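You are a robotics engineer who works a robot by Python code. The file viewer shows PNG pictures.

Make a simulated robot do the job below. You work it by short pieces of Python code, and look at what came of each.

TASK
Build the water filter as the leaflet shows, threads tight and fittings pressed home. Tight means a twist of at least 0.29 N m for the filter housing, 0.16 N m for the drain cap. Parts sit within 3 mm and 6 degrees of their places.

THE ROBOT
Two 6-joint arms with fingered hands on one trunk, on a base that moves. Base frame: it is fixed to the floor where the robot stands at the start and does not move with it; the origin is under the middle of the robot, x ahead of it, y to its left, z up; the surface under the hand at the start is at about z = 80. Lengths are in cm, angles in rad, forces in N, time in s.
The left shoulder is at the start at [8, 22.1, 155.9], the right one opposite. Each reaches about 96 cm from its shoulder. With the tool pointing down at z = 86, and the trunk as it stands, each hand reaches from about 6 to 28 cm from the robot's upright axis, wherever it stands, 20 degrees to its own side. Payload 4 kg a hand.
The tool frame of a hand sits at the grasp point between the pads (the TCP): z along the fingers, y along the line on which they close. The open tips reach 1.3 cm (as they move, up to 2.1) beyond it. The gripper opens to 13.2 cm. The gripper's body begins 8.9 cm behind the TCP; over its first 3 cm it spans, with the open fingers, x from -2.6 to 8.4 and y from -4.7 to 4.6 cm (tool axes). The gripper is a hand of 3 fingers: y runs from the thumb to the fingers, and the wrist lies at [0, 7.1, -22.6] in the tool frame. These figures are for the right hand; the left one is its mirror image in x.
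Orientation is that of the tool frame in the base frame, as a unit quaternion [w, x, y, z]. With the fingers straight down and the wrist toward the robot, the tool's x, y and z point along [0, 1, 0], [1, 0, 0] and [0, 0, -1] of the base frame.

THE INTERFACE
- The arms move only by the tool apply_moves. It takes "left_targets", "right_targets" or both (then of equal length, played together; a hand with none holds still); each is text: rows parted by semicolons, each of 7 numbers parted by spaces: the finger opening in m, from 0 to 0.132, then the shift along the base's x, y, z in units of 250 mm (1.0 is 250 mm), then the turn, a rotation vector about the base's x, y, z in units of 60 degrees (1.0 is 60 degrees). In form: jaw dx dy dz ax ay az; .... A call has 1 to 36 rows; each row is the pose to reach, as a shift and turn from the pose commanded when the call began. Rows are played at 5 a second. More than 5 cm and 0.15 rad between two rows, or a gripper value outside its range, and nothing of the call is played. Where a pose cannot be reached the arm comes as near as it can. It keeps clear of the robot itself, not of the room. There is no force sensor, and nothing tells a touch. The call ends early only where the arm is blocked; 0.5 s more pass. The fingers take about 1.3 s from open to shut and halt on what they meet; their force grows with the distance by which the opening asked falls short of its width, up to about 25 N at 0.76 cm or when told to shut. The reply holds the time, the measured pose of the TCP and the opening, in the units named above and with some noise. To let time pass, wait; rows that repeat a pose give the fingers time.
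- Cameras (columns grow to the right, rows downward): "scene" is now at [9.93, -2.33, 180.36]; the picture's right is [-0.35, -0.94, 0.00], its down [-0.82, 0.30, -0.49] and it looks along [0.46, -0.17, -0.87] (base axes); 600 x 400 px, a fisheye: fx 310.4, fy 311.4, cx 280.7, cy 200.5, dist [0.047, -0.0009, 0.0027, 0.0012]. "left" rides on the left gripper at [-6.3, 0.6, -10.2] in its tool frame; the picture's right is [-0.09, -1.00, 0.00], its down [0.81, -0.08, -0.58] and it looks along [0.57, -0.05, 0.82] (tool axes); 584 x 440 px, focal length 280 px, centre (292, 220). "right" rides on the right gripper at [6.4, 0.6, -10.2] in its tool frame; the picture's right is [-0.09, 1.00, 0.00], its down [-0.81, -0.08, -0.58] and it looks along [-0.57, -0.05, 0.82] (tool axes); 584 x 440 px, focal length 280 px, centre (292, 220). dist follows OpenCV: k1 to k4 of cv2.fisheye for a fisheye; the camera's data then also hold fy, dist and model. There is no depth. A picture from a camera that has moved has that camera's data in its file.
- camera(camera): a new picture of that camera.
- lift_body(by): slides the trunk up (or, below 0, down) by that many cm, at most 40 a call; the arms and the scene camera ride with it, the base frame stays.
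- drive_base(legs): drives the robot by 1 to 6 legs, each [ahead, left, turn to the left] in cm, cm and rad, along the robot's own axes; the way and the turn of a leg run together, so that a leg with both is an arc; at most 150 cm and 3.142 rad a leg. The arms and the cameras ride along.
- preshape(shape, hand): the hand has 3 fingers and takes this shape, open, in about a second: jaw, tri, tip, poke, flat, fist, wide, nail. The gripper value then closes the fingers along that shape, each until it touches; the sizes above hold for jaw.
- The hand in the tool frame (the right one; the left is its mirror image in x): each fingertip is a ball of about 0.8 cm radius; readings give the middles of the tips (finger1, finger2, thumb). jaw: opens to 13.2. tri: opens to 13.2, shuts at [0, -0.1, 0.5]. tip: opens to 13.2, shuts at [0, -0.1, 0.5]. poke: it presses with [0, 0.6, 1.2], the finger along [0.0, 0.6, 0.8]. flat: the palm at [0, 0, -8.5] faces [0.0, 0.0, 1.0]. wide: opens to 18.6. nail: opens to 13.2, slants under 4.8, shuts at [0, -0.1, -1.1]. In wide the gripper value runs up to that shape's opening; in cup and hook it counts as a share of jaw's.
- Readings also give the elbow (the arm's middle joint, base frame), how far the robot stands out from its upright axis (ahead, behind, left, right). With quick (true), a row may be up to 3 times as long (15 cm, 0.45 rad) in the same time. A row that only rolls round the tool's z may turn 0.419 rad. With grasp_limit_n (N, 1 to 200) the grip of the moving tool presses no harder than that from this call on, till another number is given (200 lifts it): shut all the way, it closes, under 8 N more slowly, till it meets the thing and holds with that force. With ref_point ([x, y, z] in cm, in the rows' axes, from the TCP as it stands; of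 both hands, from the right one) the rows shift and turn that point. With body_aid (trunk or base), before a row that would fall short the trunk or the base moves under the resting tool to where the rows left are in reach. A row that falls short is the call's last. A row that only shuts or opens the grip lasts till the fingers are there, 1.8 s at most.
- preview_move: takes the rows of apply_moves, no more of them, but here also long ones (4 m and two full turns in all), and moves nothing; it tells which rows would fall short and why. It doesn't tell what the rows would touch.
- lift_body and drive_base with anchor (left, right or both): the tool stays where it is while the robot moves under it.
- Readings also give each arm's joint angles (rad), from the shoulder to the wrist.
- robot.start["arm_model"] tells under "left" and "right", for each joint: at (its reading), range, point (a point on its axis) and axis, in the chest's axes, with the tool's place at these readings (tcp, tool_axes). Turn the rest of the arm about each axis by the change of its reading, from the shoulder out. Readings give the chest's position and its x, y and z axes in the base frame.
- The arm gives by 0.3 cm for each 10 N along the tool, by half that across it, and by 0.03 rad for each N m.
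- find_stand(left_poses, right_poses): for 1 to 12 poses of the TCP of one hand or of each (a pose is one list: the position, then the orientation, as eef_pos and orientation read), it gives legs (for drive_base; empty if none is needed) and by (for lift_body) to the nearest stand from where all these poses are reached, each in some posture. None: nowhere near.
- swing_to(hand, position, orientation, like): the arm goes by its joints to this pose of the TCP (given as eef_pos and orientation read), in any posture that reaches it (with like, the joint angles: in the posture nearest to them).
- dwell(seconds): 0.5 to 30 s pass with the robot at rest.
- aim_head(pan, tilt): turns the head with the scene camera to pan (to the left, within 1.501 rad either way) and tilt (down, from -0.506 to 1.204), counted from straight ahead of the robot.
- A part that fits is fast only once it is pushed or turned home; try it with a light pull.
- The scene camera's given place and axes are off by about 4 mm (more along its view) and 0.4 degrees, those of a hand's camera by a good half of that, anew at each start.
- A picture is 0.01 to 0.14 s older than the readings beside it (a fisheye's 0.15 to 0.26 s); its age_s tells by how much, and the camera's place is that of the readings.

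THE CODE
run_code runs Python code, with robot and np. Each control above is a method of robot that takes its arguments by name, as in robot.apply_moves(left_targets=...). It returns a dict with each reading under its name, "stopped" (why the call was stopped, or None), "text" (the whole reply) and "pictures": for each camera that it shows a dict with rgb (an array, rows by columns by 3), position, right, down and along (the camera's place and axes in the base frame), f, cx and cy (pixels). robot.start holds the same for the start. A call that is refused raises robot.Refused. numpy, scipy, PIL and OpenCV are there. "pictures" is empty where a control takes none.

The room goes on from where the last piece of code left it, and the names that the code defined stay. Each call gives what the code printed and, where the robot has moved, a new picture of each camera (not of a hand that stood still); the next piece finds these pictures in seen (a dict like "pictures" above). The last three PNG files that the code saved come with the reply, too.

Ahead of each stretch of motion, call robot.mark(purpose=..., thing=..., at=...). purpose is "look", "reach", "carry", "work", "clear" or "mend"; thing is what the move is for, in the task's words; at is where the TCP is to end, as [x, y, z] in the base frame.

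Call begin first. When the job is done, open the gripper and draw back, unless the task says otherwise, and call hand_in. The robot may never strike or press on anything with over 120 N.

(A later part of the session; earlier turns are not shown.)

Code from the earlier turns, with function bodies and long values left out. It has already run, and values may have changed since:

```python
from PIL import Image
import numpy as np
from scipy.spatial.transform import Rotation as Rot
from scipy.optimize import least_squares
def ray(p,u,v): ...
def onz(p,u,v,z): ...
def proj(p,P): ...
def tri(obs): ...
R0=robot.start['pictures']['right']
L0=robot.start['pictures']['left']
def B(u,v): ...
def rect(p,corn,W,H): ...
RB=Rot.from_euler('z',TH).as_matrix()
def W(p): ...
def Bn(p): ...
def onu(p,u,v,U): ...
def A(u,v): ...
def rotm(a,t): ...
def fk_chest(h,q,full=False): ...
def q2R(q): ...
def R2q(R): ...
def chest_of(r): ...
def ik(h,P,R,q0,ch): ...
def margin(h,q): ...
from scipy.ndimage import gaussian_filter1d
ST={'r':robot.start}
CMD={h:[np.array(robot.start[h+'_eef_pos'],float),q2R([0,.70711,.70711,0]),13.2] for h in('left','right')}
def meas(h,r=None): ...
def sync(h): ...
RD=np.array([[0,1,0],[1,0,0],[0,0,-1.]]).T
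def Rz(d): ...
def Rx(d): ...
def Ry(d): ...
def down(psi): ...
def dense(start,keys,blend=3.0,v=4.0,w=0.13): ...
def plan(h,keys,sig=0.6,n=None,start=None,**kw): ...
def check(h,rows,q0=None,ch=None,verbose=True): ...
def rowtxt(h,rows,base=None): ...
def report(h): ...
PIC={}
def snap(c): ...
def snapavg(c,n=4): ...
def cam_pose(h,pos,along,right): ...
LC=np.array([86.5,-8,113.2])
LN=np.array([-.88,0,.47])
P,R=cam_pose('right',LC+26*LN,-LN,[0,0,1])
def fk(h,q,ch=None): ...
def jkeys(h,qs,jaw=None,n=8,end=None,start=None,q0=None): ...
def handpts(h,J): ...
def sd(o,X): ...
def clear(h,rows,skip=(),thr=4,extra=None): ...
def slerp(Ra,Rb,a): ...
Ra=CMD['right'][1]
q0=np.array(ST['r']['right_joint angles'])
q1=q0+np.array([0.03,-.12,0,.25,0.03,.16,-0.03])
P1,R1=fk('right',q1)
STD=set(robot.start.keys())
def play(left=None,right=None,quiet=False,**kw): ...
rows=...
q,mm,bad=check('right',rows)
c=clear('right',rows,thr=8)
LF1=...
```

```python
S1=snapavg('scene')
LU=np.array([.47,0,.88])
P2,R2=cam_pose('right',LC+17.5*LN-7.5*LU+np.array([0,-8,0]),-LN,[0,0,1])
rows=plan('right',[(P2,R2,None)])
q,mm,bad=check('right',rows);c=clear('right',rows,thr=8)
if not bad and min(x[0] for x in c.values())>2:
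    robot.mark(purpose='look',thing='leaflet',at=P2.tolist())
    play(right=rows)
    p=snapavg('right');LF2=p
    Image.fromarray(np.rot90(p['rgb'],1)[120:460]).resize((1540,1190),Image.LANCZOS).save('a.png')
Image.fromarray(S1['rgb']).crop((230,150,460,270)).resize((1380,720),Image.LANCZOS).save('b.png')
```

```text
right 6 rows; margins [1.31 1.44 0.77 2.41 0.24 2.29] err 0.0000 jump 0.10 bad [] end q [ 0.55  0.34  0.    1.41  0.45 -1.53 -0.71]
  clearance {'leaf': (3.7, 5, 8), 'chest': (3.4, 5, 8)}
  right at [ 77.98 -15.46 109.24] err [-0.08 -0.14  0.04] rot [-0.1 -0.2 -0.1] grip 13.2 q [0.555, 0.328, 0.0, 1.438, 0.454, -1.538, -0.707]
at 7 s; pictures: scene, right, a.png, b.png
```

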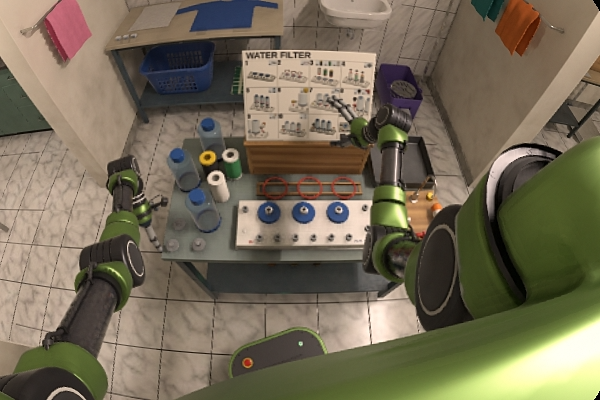

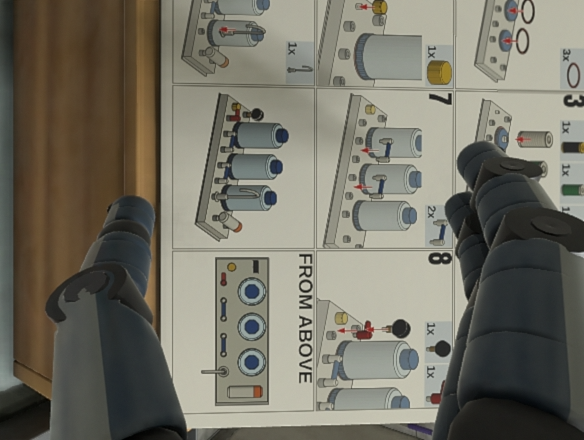

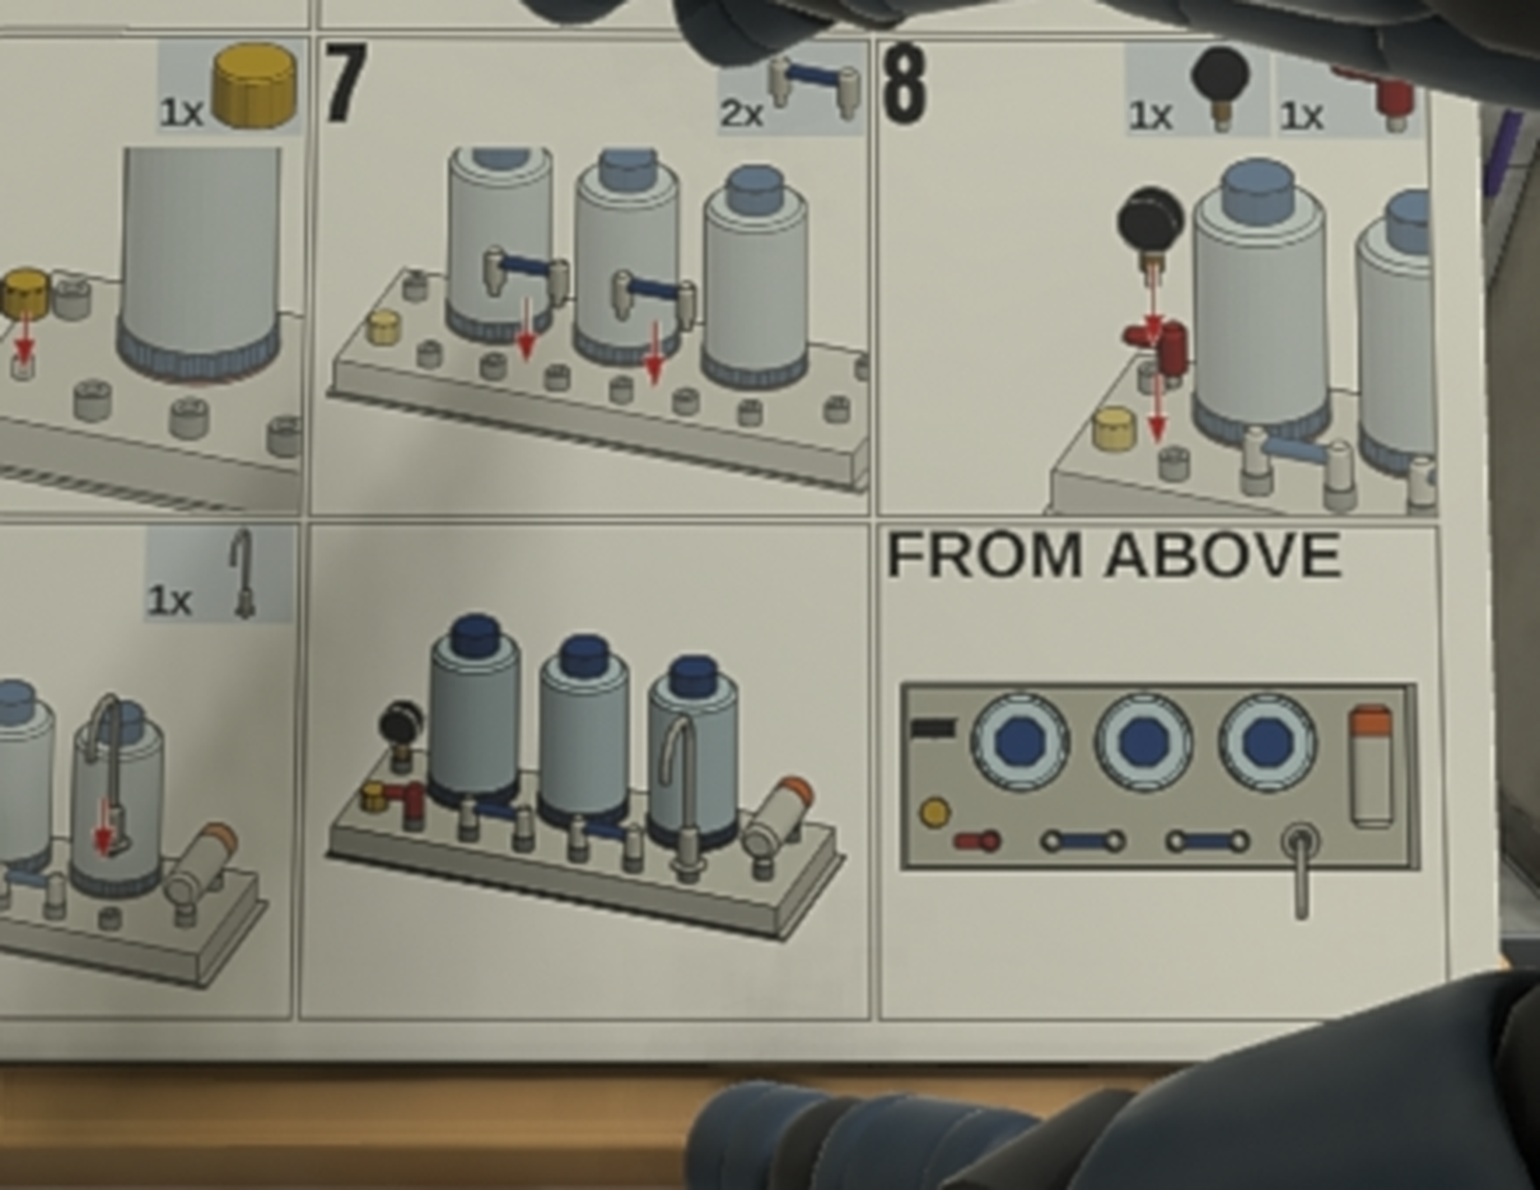

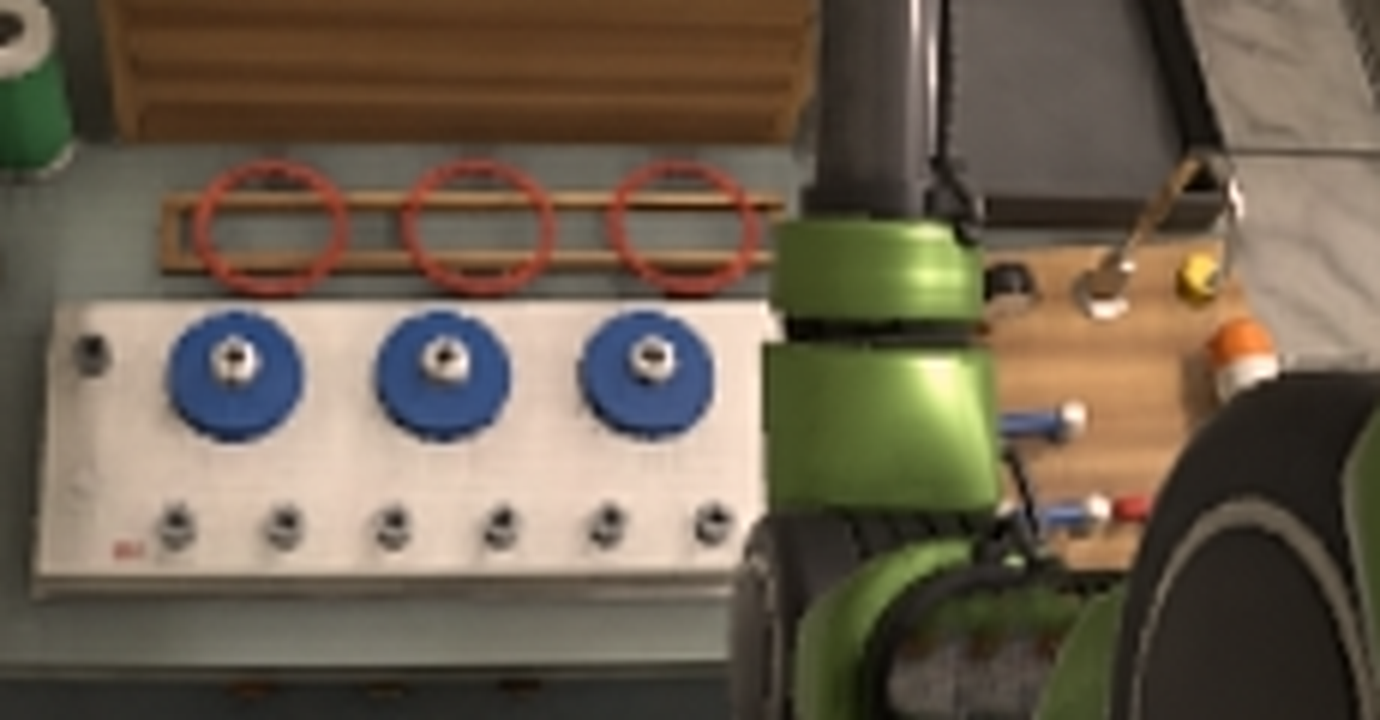

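```python
im=Image.fromarray(np.rot90(LF1['rgb'],1))
im.crop((105,170,435,270)).resize((1650,500),Image.LANCZOS).save('a.png')
def feas(h,Pb,psi,ub,vb,zc,tilt=None):
    # analytic feasibility (unflipped wrist): returns (reach margin, J5,J6,J7)
    s=1 if h=='left' else -1
    R=Rz(psi)@RD
    if tilt is not None:R=tilt@R
    w=np.array(Pb)+R@np.array([0,7.07,-22.6])-np.array([ub+7.9,vb+s*22.1,zc])
    az=np.arctan2(w[1],w[0]);r=np.hypot(w[0],w[1]);d=np.hypot(r,w[2]);a,b=37.69,34.4
    if d>a+b-0.4:return None
    el=np.arctan2(w[2],r)+np.arccos((b*b+d*d-a*a)/(2*b*d))
    f=np.array([np.cos(el)*np.cos(az),np.cos(el)*np.sin(az),np.sin(el)])
    ax=R@np.array([0,-.634,.773]);j6=np.arccos(f@ax)
    n=np.cross(f,ax);n/=np.linalg.norm(n);n0=np.array([-np.sin(az),np.cos(az),0])
    j5=np.arccos(np.clip(n@n0,-1,1));j7=np.arccos(np.clip(n@R[:,0],-1,1))
    return j6<1.98 and j5<2.8 and j7<2.96 and j6>0.12
def ranges(h,Pb,ub,vb,zc):
    ps=np.arange(-180,180,5);ok=[bool(feas(h,Pb,p,ub,vb,zc)) for p in ps];out=[];s=None
    for p,o in zip(ps,ok):
        if o and s is None:s=p
        if not o and s is not None:out.append([int(s),int(p-5)]);s=None
    if s is not None:out.append([int(s),175])
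    if len(out)>1 and out[0][0]==-180 and out[-1][1]==175:out[0][0]=out[-1][0]-360;out.pop()
    return out
for ub,vb in((8,-3),(8,-8),(4,-3)):
  for zc in(158,150,142):
    print('stand',ub,vb,zc)
    print('  heads L',[ranges('left',(60,v,102.5),ub,vb,zc) for v in(5.3,-6.6,-18.4)])
    print('  hs L',[ranges('left',p,ub,vb,zc) for p in((58,27.4,98),(75.5,37.5,98),(90,28.5,98))],'cart',ranges('left',(79,19,90),ub,vb,zc))
    print('  rings R',[ranges('right',(70.5,v,82),ub,vb,zc) for v in(2.6,-8,-19)],'cap',ranges('right',(67,-57,84),ub,vb,zc))
ps=[snap('right') for i in range(6)];print(np.std([p['position'] for p in ps],0),np.std([p['along'] for p in ps],0))
```

```text
stand 8 -3 158
  heads L [[[-185, -80], [45, 155]], [[-200, -85], [25, 140]], [[-210, -80], [0, 130]]]
  hs L [[[-295, -180], [-160, -45]], [[-235, -170], [-155, -90]], []] cart []
  rings R [[], [], []] cap []
stand 8 -3 150
  heads L [[[-185, -100], [65, 150]], [[-200, -110], [45, 140]], [[-210, -100], [20, 130]]]
  hs L [[[-270, -180], [-160, -65]], [[-275, -175], [-155, -55]], []] cart [[-170, -110], [110, 170]]
  rings R [[[-185, -160], [-145, -120]], [[-230, -170], [-155, -95]], [[-260, -180], [-165, -85]]] cap [[-205, -155], [90, 140]]
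stand 8 -3 142
  heads L [[[-185, -120], [85, 150]], [[-195, -125], [65, 135]], [[-210, -125], [40, 125]]]
  hs L [[[-255, -180], [-155, -85]], [[-305, -175], [-150, -20]], [[-195, -180], [-165, -150]]] cart [[-170, -75], [75, 170]]
  rings R [[[-235, -160], [-145, -70]], [[-280, -170], [-155, -45]], [[-165, -25], [40, 175]]] cap [[-205, -110], [45, 140]]
stand 8 -8 158
  heads L [[[-180, -75], [55, 160]], [[-195, -85], [35, 145]], [[-205, -70], [-5, 135]]]
  hs L [[[-290, -170], [-155, -35]], [[-220, -165], [-150, -100]], []] cart []
  rings R [[], [], []] cap []
stand 8 -8 150
  heads L [[[-180, -95], [75, 155]], [[-195, -105], [55, 145]], [[-205, -105], [35, 130]]]
  hs L [[[-265, -175], [-150, -60]], [[-255, -170], [-150, -65]], []] cart [[-165, -110], [120, 175]]
  rings R [[], [[-215, -165], [-150, -100]], [[-250, -175], [-160, -85]]] cap [[-200, -130], [75, 145]]
stand 8 -8 142
  heads L [[[-180, -115], [90, 155]], [[-190, -120], [70, 140]], [[-205, -125], [50, 130]]]
  hs L [[[-250, -175], [-150, -75]], [[-280, -170], [-145, -35]], []] cart [[-165, -75], [85, 175]]
  rings R [[[-215, -155], [-140, -85]], [[-260, -165], [-150, -55]], [[-305, -180], [-160, -35]]] cap [[-200, -80], [25, 145]]
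stand 4 -3 158
  heads L [[[-185, -75], [40, 155]], [[-200, -65], [10, 140]], [[-210, -110], [35, 135]]]
  hs L [[[-305, -180], [-160, -35]], [[-205, -170], [-155, -125]], []] cart []
  rings R [[], [], []] cap []
stand 4 -3 150
  heads L [[[-185, -95], [65, 155]], [[-195, -100], [45, 140]], [[-205, -70], [-5, 130]]]
  hs L [[[-275, -180], [-160, -65]], [[-240, -175], [-155, -85]], []] cart [[-175, -150], [150, 170]]
  rings R [[], [[-195, -170], [-155, -130]], [[-230, -180], [-165, -120]]] cap [[135, 145], [155, 165]]
stand 4 -3 142
  heads L [[[-185, -110], [80, 150]], [[-195, -115], [60, 140]], [[-205, -110], [35, 130]]]
  hs L [[[-260, -180], [-160, -80]], [[-265, -175], [-155, -60]], []] cart [[-170, -110], [110, 170]]
  rings R [[[-210, -165], [-145, -100]], [[-250, -170], [-155, -80]], [[-165, -70], [85, 175]]] cap [[-200, -135], [75, 140]]
[0. 0. 0.] [0. 0. 0.]
at 7 s; pictures: a.png
```

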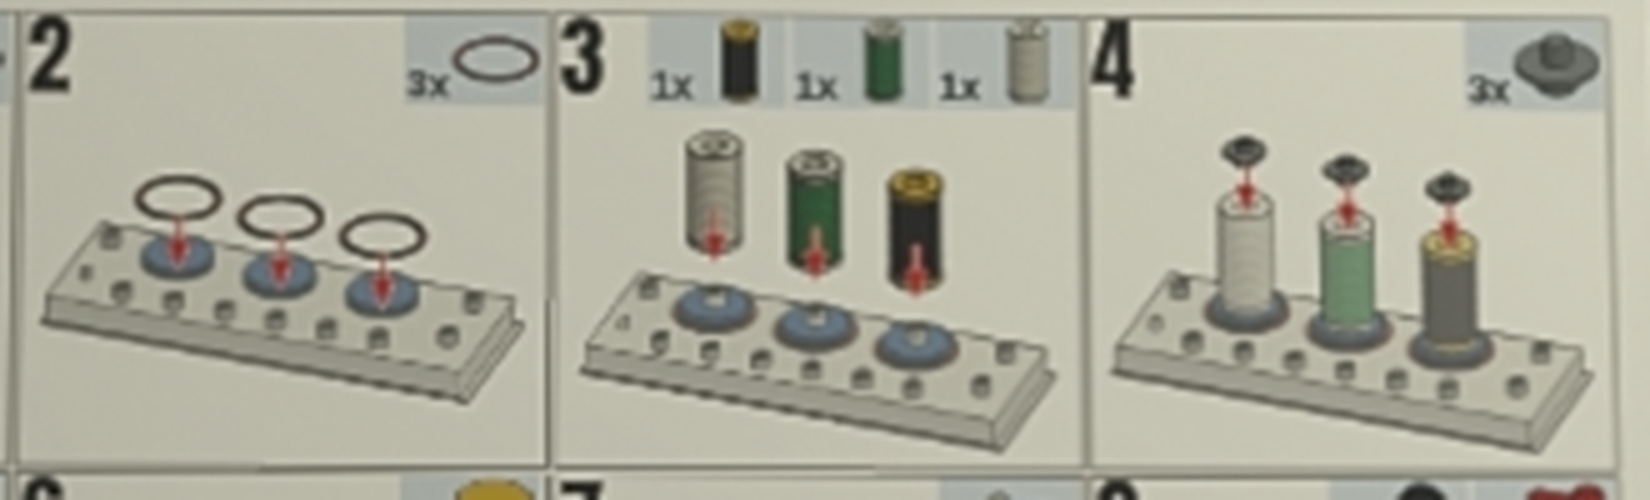

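```python
def ikseed(h,P,R,ch=None):
    ch=ch or chest_of(ST['r']);best=None
    for j7 in(-2.5,-1.2,0,1.2,2.5):
        for j5 in(-.7,.7):
            q,e=ik(h,P,R,[0,.3,0,1.3,j5,-1.2,j7],ch);q=(q+np.pi)%(2*np.pi)-np.pi
            if e<1e-3 and q[5]<0 and q[3]>0 and abs(q[0])<1.8 and (best is None or margin(h,q).min()>margin(h,best).min()):best=q
    return best
PR=W([60,-25,101]);RR=down(145)
qr=ikseed('right',PR,RR);print(qr)
PL=W([50,39,104]);RL=down(-130)
ql=ikseed('left',PL,RL);print(ql)
q0=np.array(ST['r']['right_joint angles'])
rowsR=plan('right',jkeys('right',[qr],jaw=10.6,n=12)[:-1]+[(PR,RR,10.6)])
check('right',rowsR);clear('right',rowsR,thr=8);print([np.round(Bn(x[0]),0).tolist() for x in rowsR[::2]])
rowsL=plan('left',jkeys('left',[ql],jaw=9,n=12)[:-1]+[(PL,RL,9)])
check('left',rowsL);clear('left',rowsL,thr=8);print([np.round(Bn(x[0]),0).tolist() for x in rowsL[::2]])
```

```text
[ 0.431  0.037  0.     1.792 -0.357 -1.226 -2.59 ]
[-0.137  0.251  0.     1.608 -0.418 -1.296 -2.491]
right 20 rows; margins [1.32 1.19 0.77 2.42 0.48 0.41] err 0.0000 jump 0.11 bad [] end q [ 0.43  0.04  0.    1.79 -0.36 -1.23 -2.59]
  clearance {'chest': (3.4, 0, 8), 'leaf': (3.7, 0, 8)}
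[[78.0, -15.0, 109.0], [76.0, -15.0, 108.0], [74.0, -14.0, 107.0], [72.0, -14.0, 106.0], [70.0, -15.0, 104.0], [68.0, -16.0, 103.0], [66.0, -17.0, 102.0], [64.0, -20.0, 101.0], [62.0, -22.0, 101.0], [60.0, -25.0, 101.0]]
left 24 rows; margins [1.73 1.4  0.56 2.44 0.03 0.51] err 0.0000 jump 0.11 bad [] end q [-0.14  0.25  0.    1.61 -0.42 -1.3  -2.49]
  clearance {'hs1': (-1.8, 10, 4)}
[[49.0, 41.0, 94.0], [51.0, 41.0, 94.0], [53.0, 39.0, 95.0], [54.0, 38.0, 95.0], [55.0, 37.0, 96.0], [55.0, 36.0, 97.0], [55.0, 36.0, 98.0], [54.0, 35.0, 99.0], [53.0, 36.0, 100.0], [52.0, 36.0, 101.0], [51.0, 37.0, 102.0], [50.0, 39.0, 104.0]]
at 7 s; pictures: none, as the robot has not moved
```

```python
def tiltf(psi,deg):  # pitch the fingers toward the tool's +y side
    return down(psi)@Rx(-deg)
sync('left')
rowsL=plan('left',[(W([49.5,42.5,94.8]),tiltf(12,7),12),(W([48,43,97]),tiltf(-30,10),10),(W([47,42,101]),tiltf(-80,3),9),(PL,RL,9)])
q,mm,bad=check('left',rowsL);c=clear('left',rowsL,thr=8)
if not bad and min(x[0] for x in c.values())>2.5:
    robot.mark(purpose='reach',thing='O-ring',at=PR.tolist())
    play(left=rowsL,right=rowsR)
    V1=snapavg('right');VL1=snapavg('left')
```

```text
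left 23 rows; margins [1.73 1.4  0.59 2.22 0.01 0.51] err 0.0001 jump 0.14 bad [] end q [-0.14  0.25  0.    1.61 -0.42 -1.3  -2.49]
  clearance {'hs1': (5.6, 0, 15)}
  left at [ 49.66  39.09 104.09] err [-0.34  0.09  0.09] rot [0.1 0.3 0.1] grip 9.23 q [-0.136, 0.237, 0.0, 1.635, -0.417, -1.311, -2.496]
  right at [ 59.91 -24.99 101.2 ] err [-0.09  0.01  0.2 ] rot [ 0.3  0.  -0. ] grip 10.82 q [0.44, 0.026, 0.0, 1.813, -0.346, -1.232, -2.602]
at 12 s; pictures: scene, right, left
```

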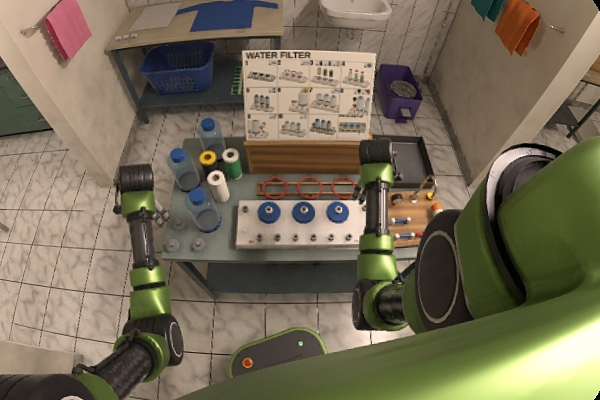

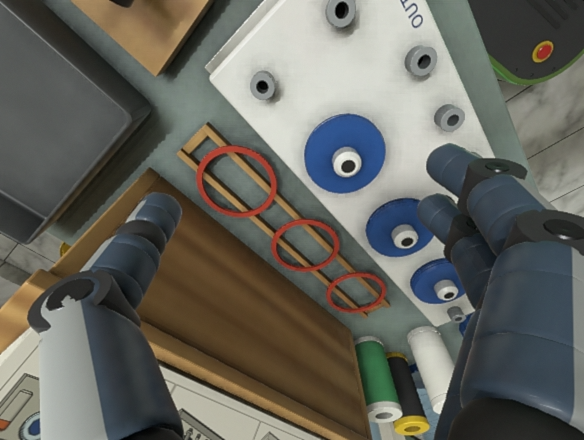

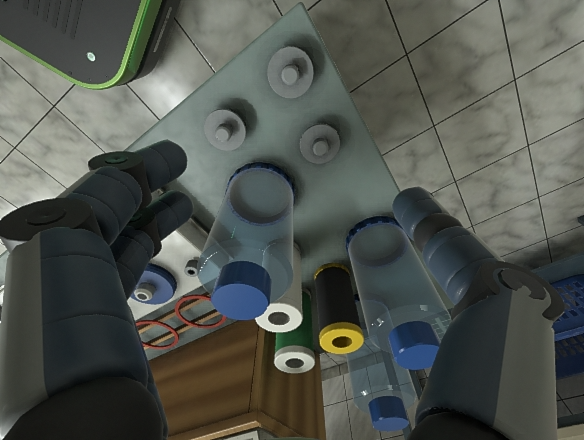

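```python
def other(r,hs=('left','right')):
    ST['r']=r;PIC.update(r.get('pictures',{}))
    ex={k_:r[k_] for k_ in r if k_ not in STD and 'joints allow' not in k_}
    print('stopped',r['stopped'],ex,'base',r['robot x, y, heading'],'chest',Bn(r['chest position']))
    for h in hs:report(h)
robot.mark(purpose='reach',thing='O-ring',at=PR.tolist())
other(robot.drive_base(legs=[[8.4,-4.6,-0.356]],anchor='both'))
other(robot.lift_body(by=-15,anchor='both'))
print(ST['r']['stands out'],ST['r']['head pan, tilt'])
other(robot.aim_head(pan=0.0,tilt=0.95),())
```

```text
stopped None {} base [7.39, -5.76, -0.363] chest [  9.215  -3.06  155.85 ]
  left at [ 49.89  38.85 104.14] err [-0.11 -0.15  0.14] rot [ 0.2  0.3 -0.5] grip 9.23 q [0.478, -0.148, 0.0, 2.08, -0.265, -1.281, -2.759]
  right at [ 59.58 -25.33 101.14] err [-0.42 -0.33  0.14] rot [ 0.3  0.4 -0.2] grip 10.82 q [-0.108, -0.017, 0.0, 1.861, -0.449, -1.311, -2.426]
stopped None {} base [7.39, -5.76, -0.363] chest [  9.299  -3.029 141.1  ]
  left at [ 49.97  38.76 104.1 ] err [-0.03 -0.24  0.1 ] rot [ 0.3  0.3 -0.5] grip 9.23 q [0.48, 0.054, 0.0, 2.358, -0.257, -1.745, -2.883]
  right at [ 59.62 -25.52 101.39] err [-0.38 -0.52  0.39] rot [ 0.2  0.3 -0.3] grip 10.82 q [-0.108, 0.133, 0.0, 2.154, -0.436, -1.71, -2.615]
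[57.7, 29.0, 48.7, 29.9] [-0.356, 1.052]
stopped None {} base [7.39, -5.76, -0.363] chest [  9.271  -3.039 141.12 ]
at 20 s; pictures: scene, right, left
```

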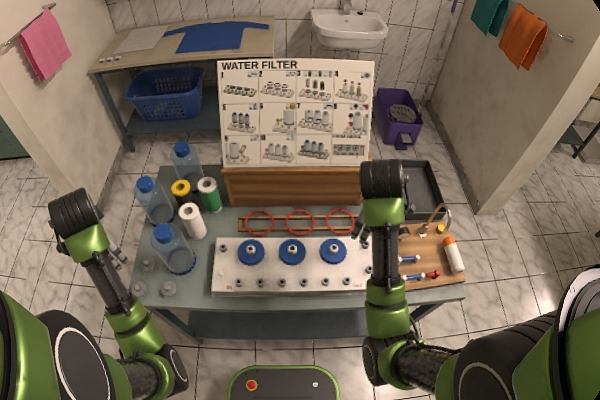

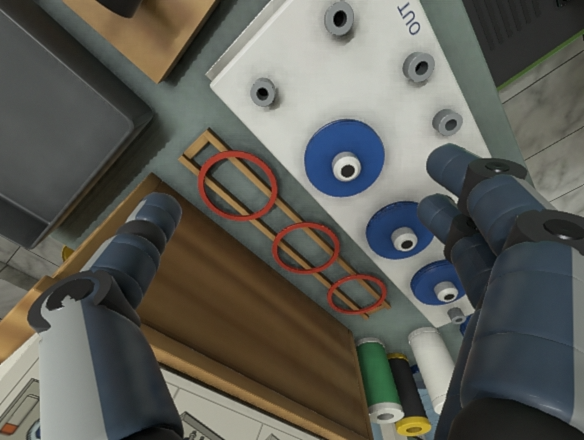

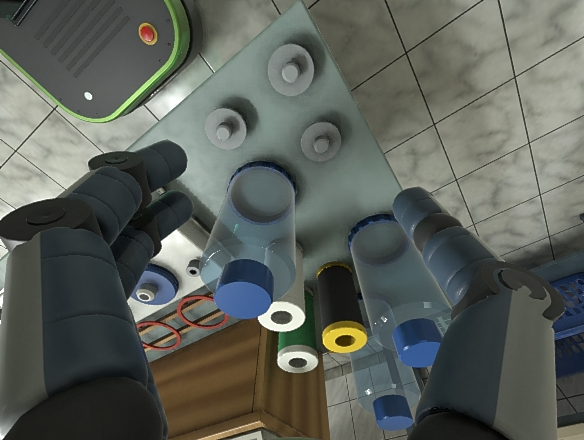

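```python
from scipy.ndimage import map_coordinates, gaussian_filter
from PIL import ImageDraw
sync('left');sync('right')
VW={}
def addview(n,p,cam):
    p=dict(p);p['cam']=cam;p['img']=p['rgb'].astype(float);p['dv']=np.zeros(6)
    if cam!='scene':p['tool']=meas(cam)
    VW[n]=p;return p
addview('R0',R0,'right');addview('V1',V1,'right');addview('V2',snapavg('right'),'right')
addview('L0',L0,'left');addview('VL1',VL1,'left');addview('VL2',snapavg('left'),'left')
addview('S1',S1,'scene');addview('S2',snapavg('scene'),'scene')
CAL={c:np.zeros(6) for c in('left','right','scene')}
def cv(n,cal=None,dv=None):
    """view with calibration applied, in the bench frame"""
    p=VW[n] if isinstance(n,str) else n
    c=(CAL[p['cam']] if cal is None else cal)+(p['dv'] if dv is None else dv)
    C=np.stack([p['right'],p['down'],p['along']],1);U,_,Vt=np.linalg.svd(C);C=RB.T@U@Vt
    o=dict(p);o['position']=Bn(p['position'])+C@c[:3];C=C@Rot.from_rotvec(c[3:]).as_matrix()
    o['right'],o['down'],o['along']=C.T;return o
def rays(p,uv):
    x=(uv[:,0]-p['cx'])/p['f'];y=(uv[:,1]-p['cy'])/p.get('fy',p['f'])
    if p.get('model')=='fisheye':
        td=np.hypot(x,y)+1e-12;k=p['dist'];t=td
        for i in range(8):t=td/(1+k[0]*t**2+k[1]*t**4+k[2]*t**6+k[3]*t**8)
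        s=np.tan(t)/td;x=x*s;y=y*s
    return np.outer(x,p['right'])+np.outer(y,p['down'])+p['along']
def cpts(c,a): return np.c_[c[0]+c[3]*np.cos(a),c[1]+c[3]*np.sin(a),np.full(len(a),c[2])]
def cres(p,c,uv):
    def f(uv):
        d=rays(p,uv);X=p['position']+d*((c[2]-p['position'][2])/d[:,2])[:,None];return np.hypot(X[:,0]-c[0],X[:,1]-c[1])-c[3]
    f0=f(uv);return f0/np.maximum(np.hypot(f(uv+[.3,0])-f0,f(uv+[0,.3])-f0)/.3,1e-6)
def edges_along(img,uv,nr,w,thr=6,pol=None):
    ts=np.arange(-w-1.5,w+1.51,.25);pts=uv[:,None]+nr[:,None]*ts[None,:,None]
    H,Wd=img.shape[:2];ok=(pts[...,0].min(1)>0)&(pts[...,0].max(1)<Wd-1)&(pts[...,1].min(1)>0)&(pts[...,1].max(1)<H-1)
    pr=np.stack([map_coordinates(img[...,k],[pts[...,1],pts[...,0]],order=1,mode='nearest') for k in range(3)],-1)
    g=gaussian_filter1d(pr,2.4,axis=1,order=1,mode='nearest')*4
    m=np.linalg.norm(g,axis=2) if pol is None else g@(np.array(pol,float)/np.linalg.norm(pol))
    m=m[:,5:-5];t=ts[5:-5];k=m.argmax(1);ok&=(k>0)&(k<len(t)-1)&(m.max(1)>thr);k=np.clip(k,1,len(t)-2);i=np.arange(len(k))
    a,b,c=m[i,k-1],m[i,k],m[i,k+1];off=np.clip(.5*(a-c)/(a-2*b+c-1e-9),-1,1)
    return (uv+nr*(t[k]+off*.25)[:,None])[ok]
def cedges(p,c,w,pol=None,arc=None,thr=6,n=48):
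    a=np.linspace(0,2*np.pi,n,endpoint=False) if arc is None else np.radians(np.linspace(arc[0],arc[1],n))
    uv=proj(p,cpts(c,a));tg=proj(p,cpts(c,a+.01))-uv;nr=np.c_[tg[:,1],-tg[:,0]];nr/=np.linalg.norm(nr,axis=1)[:,None]
    nr*=np.sign(((uv-proj(p,c[:3]))*nr).sum(1))[:,None]
    return edges_along(p['img'],uv,nr,w,thr,pol)
def cfit(vn,c,pol=None,arc=None,ws=(4,2.5,1.5),free=(0,1,3),thr=6,px=None):
    """fit a level circle in one view (z held); pol = colour change from inside to outside"""
    p=cv(vn);c=np.array(c,float);free=list(free)
    if px is not None:c[:3]=onz(p,px[0],px[1],c[2])
    for w in ws:
        E=cedges(p,c,w,pol,arc,thr)
        if len(E)<8:return c,E,9
        def f(x):
            cc=c.copy();cc[free]=x;return cres(p,cc,E)
        c[free]=least_squares(f,c[free],loss='cauchy',f_scale=.4).x
    r=cres(p,c,E);k=np.abs(r)<.7
    return c,E[k],np.sqrt(np.mean(r[k]**2)) if k.any() else 9
def show(vn,circs=(),pts=(),box=None,sc=2,fn='a.png',lines=(),px=(),gain=1):
    p=cv(vn);im=Image.fromarray(np.clip(p['img']*gain,0,255).astype(np.uint8));box=box or (0,0,im.width,im.height)
    im=im.crop(box);im=im.resize((int(im.width*sc),int(im.height*sc)),Image.BICUBIC);d=ImageDraw.Draw(im)
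    T=lambda uv:(np.asarray(uv)-box[:2]+.5)*sc-.5
    for c in circs:
        for x,y in T(proj(p,cpts(c,np.linspace(0,2*np.pi,40,endpoint=False)))):d.rectangle([x-.5,y-.5,x+.5,y+.5],fill=(0,255,0))
    for P in pts:
        x,y=T(proj(p,P));d.line([x-4,y,x+4,y],fill=(255,0,255));d.line([x,y-4,x,y+4],fill=(255,0,255))
    for a,b in lines:d.line([tuple(x) for x in T(proj(p,np.linspace(a,b,8)))],fill=(255,255,0))
    for E in px:
        for x,y in T(E):d.rectangle([x-.5,y-.5,x+.5,y+.5],fill=(255,255,0))
    if fn:im.save(fn)
    return im
def T3(*obs): return tri([(cv(n),u,v) for n,u,v in obs])
print('sp3',T3(('R0',198,309),('V1',350,167),('V2',350,171)))
print('sp2',T3(('R0',209,210),('V1',407,241),('V2',407,244)))
print('sp1',T3(('R0',232,16),('V1',450,294),('V2',450,296)))
print('portBR',T3(('R0',208,352),('V1',262,87),('V2',262,94)))
print('ring3',T3(('R0',303,304),('V1',236,180),('V2',238,185)))
print('ring2',T3(('R0',339,224),('V1',305,245),('V2',306,247)))
print('ring1',T3(('R0',402,82),('V1',356,292),('V2',357,294)))
show('V2',box=(160,0,500,340),sc=3)
```

```text
sp3 (array([ 58.825, -18.097,  87.059]), [array([-4.9, -1.5]), array([-2.2,  0.4]), array([-2.4,  2.1])])
sp2 (array([58.885, -6.28 , 86.964]), [array([-4.7, -1.6]), array([-1.5,  0.1]), array([-1.6,  1. ])])
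sp1 (array([58.815,  5.824, 86.809]), [array([-7.9, -4.5]), array([-1.9, -0.2]), array([-1.5,  0.8])])
portBR (array([ 60.568, -28.278,  85.604]), [array([-2.2, -0.9]), array([-1.5,  0.6]), array([-1.3,  1.4])])
ring3 (array([ 71.101, -22.361,  80.651]), [array([-2.3, -1.4]), array([-0.5,  0.9]), array([-1.6,  1. ])])
ring2 (array([71.085, -8.963, 80.69 ]), [array([-2.8, -1.6]), array([-0.7, -0.1]), array([-1. ,  1.6])])
ring1 (array([71.238,  4.873, 80.259]), [array([-3.2, -1.5]), array([-0.5,  0.1]), array([-0.7,  0.9])])
at 20 s; pictures: a.png
```

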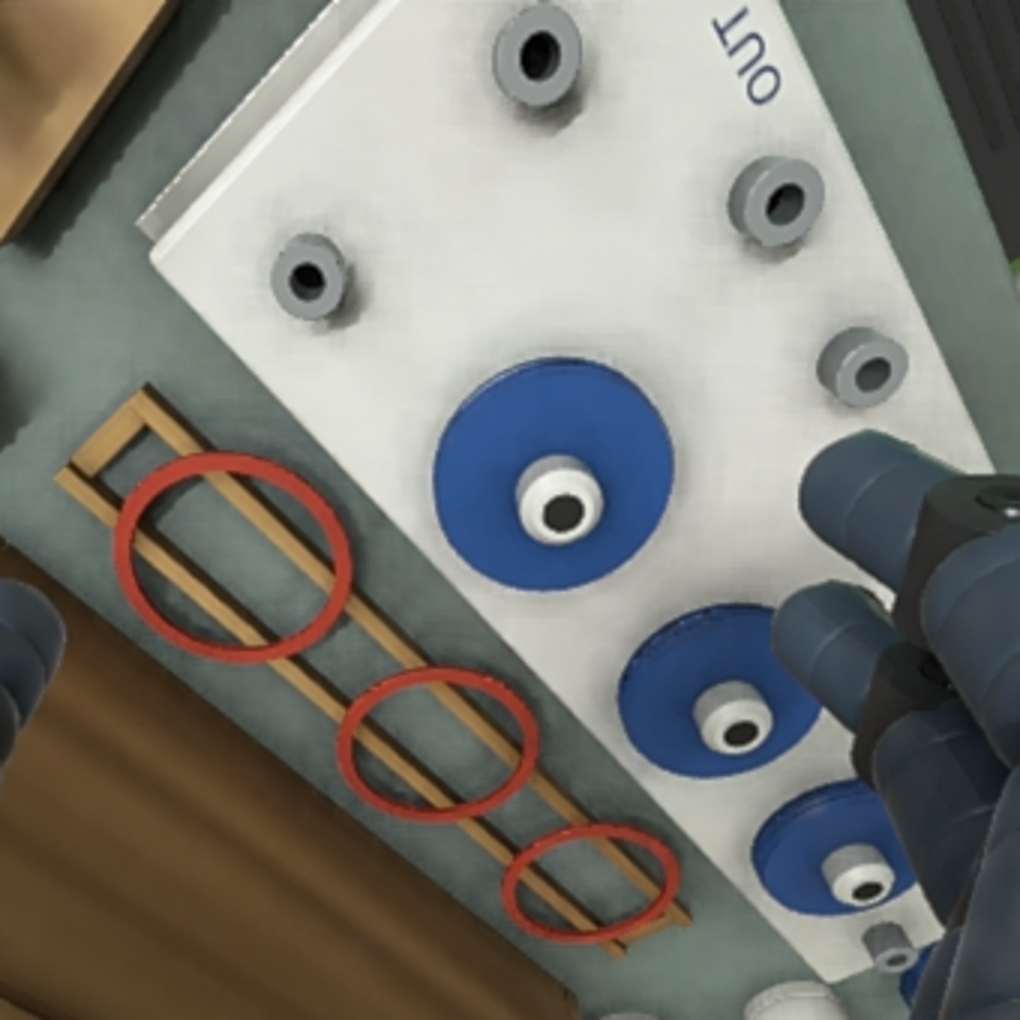

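```python
CI={};OB={};POL={}
def obs(vn,cn,px=None,ws=(3,2,1.5),arc=None,pol=None,verbose=False,thr=6):
    c,E,rms=cfit(vn,CI[cn],pol=pol if pol is not None else POL.get(cn),ws=ws,px=px,arc=arc,thr=thr)
    if verbose:print(vn,cn,np.round(c,2),len(E),round(rms,2))
    if len(E)>=16 and rms<.45 and abs(c[3]-CI[cn][3])<.25+.05*c[3]:OB[vn,cn]=E
    else:print('reject',vn,cn,np.round(c,2),len(E),round(rms,2));OB.pop((vn,cn),None)
    return c
from scipy.sparse import lil_matrix
def bundle(cams=('right','left','scene'),circs=None,views=None,ties=(),verbose=True):
    keys=[k for k in OB if (circs is None or k[1] in circs) and (views is None or k[0] in views)]
    cs=sorted({k[1] for k in keys});vs=sorted({k[0] for k in keys});cams=list(cams)
    ix={};x0=[];sg=[];mu=[]
    for c in cams:
        ix['K',c]=len(x0);x0+=list(CAL[c]);mu+=[0]*6;sg+=([.4,.4,.6]+[.007]*3) if c=='scene' else ([.2,.2,.3]+[.004]*3)
    for v in vs:
        ix['V',v]=len(x0);x0+=list(VW[v]['dv']);mu+=[0]*6;sg+=[.05]*3+[.0015]*3
    for c in cs:
        ix['C',c]=len(x0);x0+=list(CI[c]);mu+=list(CI[c]);sg+=[3,3,1.5,1]
    x0,sg,mu=map(np.array,(x0,sg,mu))
    def vw(v,x):
        c=VW[v]['cam'];return cv(v,x[ix['K',c]:ix['K',c]+6] if c in cams else CAL[c],x[ix['V',v]:ix['V',v]+6])
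    def one(k,x,p):
        E=OB[k];i=ix['C',k[1]];return cres(p,x[i:i+4],E)*np.sqrt(4/len(E))/.25
    def fun(x):
        P={v:vw(v,x) for v in vs};out=[one(k,x,P[k[0]]) for k in keys]
        t=[(x[ix['C',a]+j]-x[ix['C',b]+j]-d)/s for a,b,j,d,s in ties if a in cs and b in cs]
        return np.concatenate(out+[(x-mu)/sg,np.array(t)])
    n=len(fun(x0));S=lil_matrix((n,len(x0)),dtype=int);r=0
    for k in keys:
        m=len(OB[k]);c=VW[k[0]]['cam']
        for key,l in((('K',c),6),(('V',k[0]),6),(('C',k[1]),4)):
            if key in ix:S[r:r+m,ix[key]:ix[key]+l]=1
        r+=m
    for i in range(len(x0)):S[r+i,i]=1
    r+=len(x0)
    for a,b,j,d,s in ties:
        if a in cs and b in cs:S[r,ix['C',a]+j]=1;S[r,ix['C',b]+j]=1;r+=1
    from scipy.optimize._numdiff import approx_derivative, group_columns
    S=S.tocsr();grp=group_columns(S);x=x0.copy()
    for it in range(6):
        f=fun(x);J=approx_derivative(fun,x,method='2-point',sparsity=(S,grp),abs_step=1e-5,f0=f).toarray()
        H=J.T@J;dx=-np.linalg.solve(H,J.T@f);x+=dx
        if np.abs(dx/sg).max()<1e-3:break
    sd_=np.sqrt(np.diag(np.linalg.inv(H)))
    for c in cams:
        i=ix['K',c];CAL[c]=x[i:i+6].copy()
        if verbose:print(c,np.round(x[i:i+3],2),np.round(np.degrees(x[i+3:i+6]),2),'sd',np.round(sd_[i:i+3],2),np.round(np.degrees(sd_[i+3:i+6]),2))
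    for v in vs:VW[v]['dv']=x[ix['V',v]:ix['V',v]+6].copy()
    for c in cs:
        i=ix['C',c];CI[c]=x[i:i+4].copy()
        if verbose is True or (verbose and c in verbose):print(' ',c,np.round(CI[c],2),'sd',np.round(sd_[i:i+3],2),sum(k[1]==c for k in keys))
    w=[(round(float(np.sqrt(np.mean(cres(cv(k[0]),CI[k[1]],OB[k])**2))),2),k) for k in keys]
    print('worst',sorted(w)[::-1][:5])
for i,v in enumerate((5.8,-6.2,-18.1)):
    CI['sp%d'%(i+1)]=np.array([58.9,v,87,.55]);POL['sp%d'%(i+1)]=(1,1,1)
    CI['h%d'%(i+1)]=np.array([58.9,v,85,3.6]);POL['h%d'%(i+1)]=(1,1,.7)
for i in range(6):CI['p%d'%(i+1)]=np.array([50,8.8-6*i,85.2,.45]);POL['p%d'%(i+1)]=(1,1,1)
CI['pBR']=np.array([60.5,-28.2,85.2,.45]);CI['pFR']=np.array([52.5,-28.2,85.2,.45]);CI['pBL']=np.array([60.5,14,85.2,.45])
for n in('pBR','pFR','pBL'):POL[n]=(1,1,1)
for vn,cn,px in[('R0','sp1',(232,17)),('R0','sp2',(209,210)),('R0','sp3',(198,309)),('R0','pBR',(208,352)),('R0','p2',(57,26)),('R0','p3',(75,131)),('R0','p4',(88,204)),
 ('V2','sp1',(450,296)),('V2','sp2',(407,244)),('V2','sp3',(347.5,171)),('V2','pBR',(262,92)),('V2','pFR',(340,18)),('V2','p6',(421.5,67)),('V2','p5',(451,124)),
 ('V1','sp1',(450,294)),('V1','sp2',(407,241)),('V1','sp3',(348,167)),('V1','pBR',(262,86)),('V1','pFR',(342,10)),('V1','p6',(423,61)),('V1','p5',(452,119))]:
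    obs(vn,cn,px,verbose=True)
TIES=[('sp1',b,2,0,.02) for b in('sp2','sp3')]+[('pBR',b,2,0,.02) for b in('p1','p2','p3','p4','p5','p6','pFR','pBL')]+[('pBR',b,3,0,.02) for b in('p1','p2','p3','p4','p5','p6','pFR','pBL')]+[('h1',b,j,0,.02) for b in('h2','h3') for j in(2,3)]
bundle(cams=('right',),ties=TIES)
```

```text
R0 sp1 [59.3   5.72 87.    0.68] 39 0.1
R0 sp2 [59.24 -6.36 87.    0.67] 48 0.11
R0 sp3 [ 59.18 -18.37  87.     0.65] 48 0.1
R0 pBR [ 60.79 -29.04  85.2    0.44] 48 0.15
R0 p2 [49.44  2.67 85.2   0.53] 48 0.11
R0 p3 [49.42 -3.49 85.2   0.51] 48 0.1
R0 p4 [49.39 -9.65 85.2   0.5 ] 48 0.11
V2 sp1 [58.75  5.52 87.    0.61] 48 0.13
V2 sp2 [58.73 -6.35 87.    0.63] 48 0.08
V2 sp3 [ 58.71 -18.29  87.     0.65] 48 0.09
V2 pBR [ 60.47 -28.27  85.2    0.5 ] 48 0.1
V2 pFR [ 52.3  -28.25  85.2    0.51] 48 0.1
V2 p6 [ 49.07 -21.11  85.2    0.51] 48 0.11
V2 p5 [ 49.1  -15.02  85.2    0.52] 48 0.09
V1 sp1 [58.84  5.81 87.    0.61] 48 0.1
V1 sp2 [58.8  -6.16 87.    0.64] 48 0.09
V1 sp3 [ 58.76 -18.18  87.     0.65] 48 0.07
V1 pBR [ 60.51 -28.23  85.2    0.5 ] 48 0.1
V1 pFR [ 52.31 -28.19  85.2    0.51] 40 0.09
V1 p6 [ 49.06 -21.01  85.2    0.51] 48 0.1
V1 p5 [ 49.1  -14.9   85.2    0.51] 48 0.09
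right [-0.24 -0.04  0.07] [-0.32  0.    0.14] sd [0.1  0.17 0.27] [0.14 0.16 0.2 ]
  p2 [49.54  2.59 85.53  0.51] sd [0.21 0.18 0.26] 1
  p3 [49.5  -3.45 85.53  0.5 ] sd [0.2  0.14 0.26] 1
  p4 [49.45 -9.5  85.53  0.49] sd [0.19 0.11 0.26] 1
  p5 [ 49.48 -15.16  85.53   0.51] sd [0.19 0.1  0.26] 2
  p6 [ 49.44 -21.19  85.53   0.5 ] sd [0.19 0.11 0.26] 2
  pBR [ 60.68 -28.31  85.53   0.5 ] sd [0.11 0.14 0.26] 3
  pFR [ 52.62 -28.25  85.53   0.5 ] sd [0.17 0.15 0.26] 2
  sp1 [59.16  5.57 87.16  0.66] sd [0.12 0.2  0.25] 3
  sp2 [59.08 -6.38 87.15  0.65] sd [0.11 0.08 0.24] 3
  sp3 [ 59.   -18.35  87.16   0.65] sd [0.11 0.07 0.25] 3
worst [(1.29, ('R0', 'pBR')), (0.36, ('V1', 'sp1')), (0.32, ('V2', 'sp1')), (0.21, ('R0', 'sp2')), (0.21, ('R0', 'sp1'))]
at 20 s; pictures: none, as the robot has not moved
```

```python
OB.pop(('R0','pBR'))
for i,v in enumerate((3.5,-8.6,-20.8)):
    CI['r%d'%(i+1)]=np.array([70.5,v,81.8,4.3]);POL['r%d'%(i+1)]=(-1,.6,.6)
for vn,cn,px in[('R0','r1',(402,82)),('R0','r2',(339,224)),('R0','r3',(303,304)),('V2','r1',(357,293)),('V2','r2',(306,246)),('V2','r3',(238,184)),('V1','r3',(236,179))]:
    obs(vn,cn,px,ws=(6,4,2,1.5),verbose=True)
for i in(1,2,3):CI['h%d'%i][:2]=CI['sp%d'%i][:2]
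obs('R0','h1',arc=(150,390),ws=(6,3,2),verbose=True);obs('R0','h2',arc=(190,350),ws=(4,2),verbose=True);obs('R0','h3',arc=(190,350),ws=(4,2),verbose=True)
obs('V2','h3',arc=(-30,170),ws=(4,2),verbose=True);obs('V1','h3',arc=(-30,170),ws=(4,2),verbose=True)
for vn in('S1','S2'):
    for i in(1,2,3):
        obs(vn,'r%d'%i,ws=(4,2,1.5),verbose=True);obs(vn,'h%d'%i,ws=(4,2,1.5),verbose=True)
a=show('R0',[CI[k] for k in CI],fn=None);b=show('V2',[CI[k] for k in CI],fn=None,box=(160,0,500,440))
im=Image.new('RGB',(a.width+b.width,880));im.paste(a,(0,0));im.paste(b,(a.width,0));im.save('a.png')
```

```text
R0 r1 [71.03  3.62 81.8   4.7 ] 48 0.19
R0 r2 [71.01 -9.24 81.8   4.72] 48 0.21
R0 r3 [ 70.99 -22.12  81.8    4.76] 46 0.35
V2 r1 [71.02  3.37 81.8   4.79] 47 0.34
V2 r2 [70.99 -9.52 81.8   4.75] 48 0.21
V2 r3 [ 70.96 -22.38  81.8    4.73] 48 0.15
V1 r3 [ 70.97 -22.38  81.8    4.73] 48 0.15
R0 h1 [59.16  5.57 85.    3.6 ] 0 9
reject R0 h1 [59.16  5.57 85.    3.6 ] 0 9
R0 h2 [59.08 -6.38 85.    3.6 ] 0 9
reject R0 h2 [59.08 -6.38 85.    3.6 ] 0 9
R0 h3 [ 59.78 -19.34  85.     3.06] 20 0.35
reject R0 h3 [ 59.78 -19.34  85.     3.06] 20 0.35
V2 h3 [ 59.02 -18.23  85.     3.99] 48 0.19
V1 h3 [ 59.03 -18.23  85.     3.99] 48 0.18
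S1 r1 [71.62  3.39 81.8   5.03] 45 0.23
reject S1 r1 [71.62  3.39 81.8   5.03] 45 0.23
S1 h1 [59.51  5.35 85.    4.12] 48 0.26
reject S1 h1 [59.51  5.35 85.    4.12] 48 0.26
S1 r2 [71.69 -9.6  81.8   5.05] 46 0.23
reject S1 r2 [71.69 -9.6  81.8   5.05] 46 0.23
S1 h2 [59.51 -6.67 85.    4.12] 48 0.3
reject S1 h2 [59.51 -6.67 85.    4.12] 48 0.3
S1 r3 [ 71.81 -22.65  81.8    5.02] 41 0.16
reject S1 r3 [ 71.81 -22.65  81.8    5.02] 41 0.16
S1 h3 [ 59.54 -18.63  85.     4.16] 48 0.25
reject S1 h3 [ 59.54 -18.63  85.     4.16] 48 0.25
S2 r1 [71.57  3.47 81.8   4.94] 46 0.15
reject S2 r1 [71.57  3.47 81.8   4.94] 46 0.15
S2 h1 [59.46  5.4  85.    4.13] 47 0.34
reject S2 h1 [59.46  5.4  85.    4.13] 47 0.34
S2 r2 [71.69 -9.53 81.8   4.96] 48 0.16
reject S2 r2 [71.69 -9.53 81.8   4.96] 48 0.16
S2 h2 [59.51 -6.57 85.    4.14] 43 0.31
reject S2 h2 [59.51 -6.57 85.    4.14] 43 0.31
S2 r3 [ 71.82 -22.56  81.8    4.96] 47 0.17
reject S2 r3 [ 71.82 -22.56  81.8    4.96] 47 0.17
S2 h3 [ 59.53 -18.57  85.     4.15] 47 0.27
reject S2 h3 [ 59.53 -18.57  85.     4.15] 47 0.27
at 20 s; pictures: a.png
```

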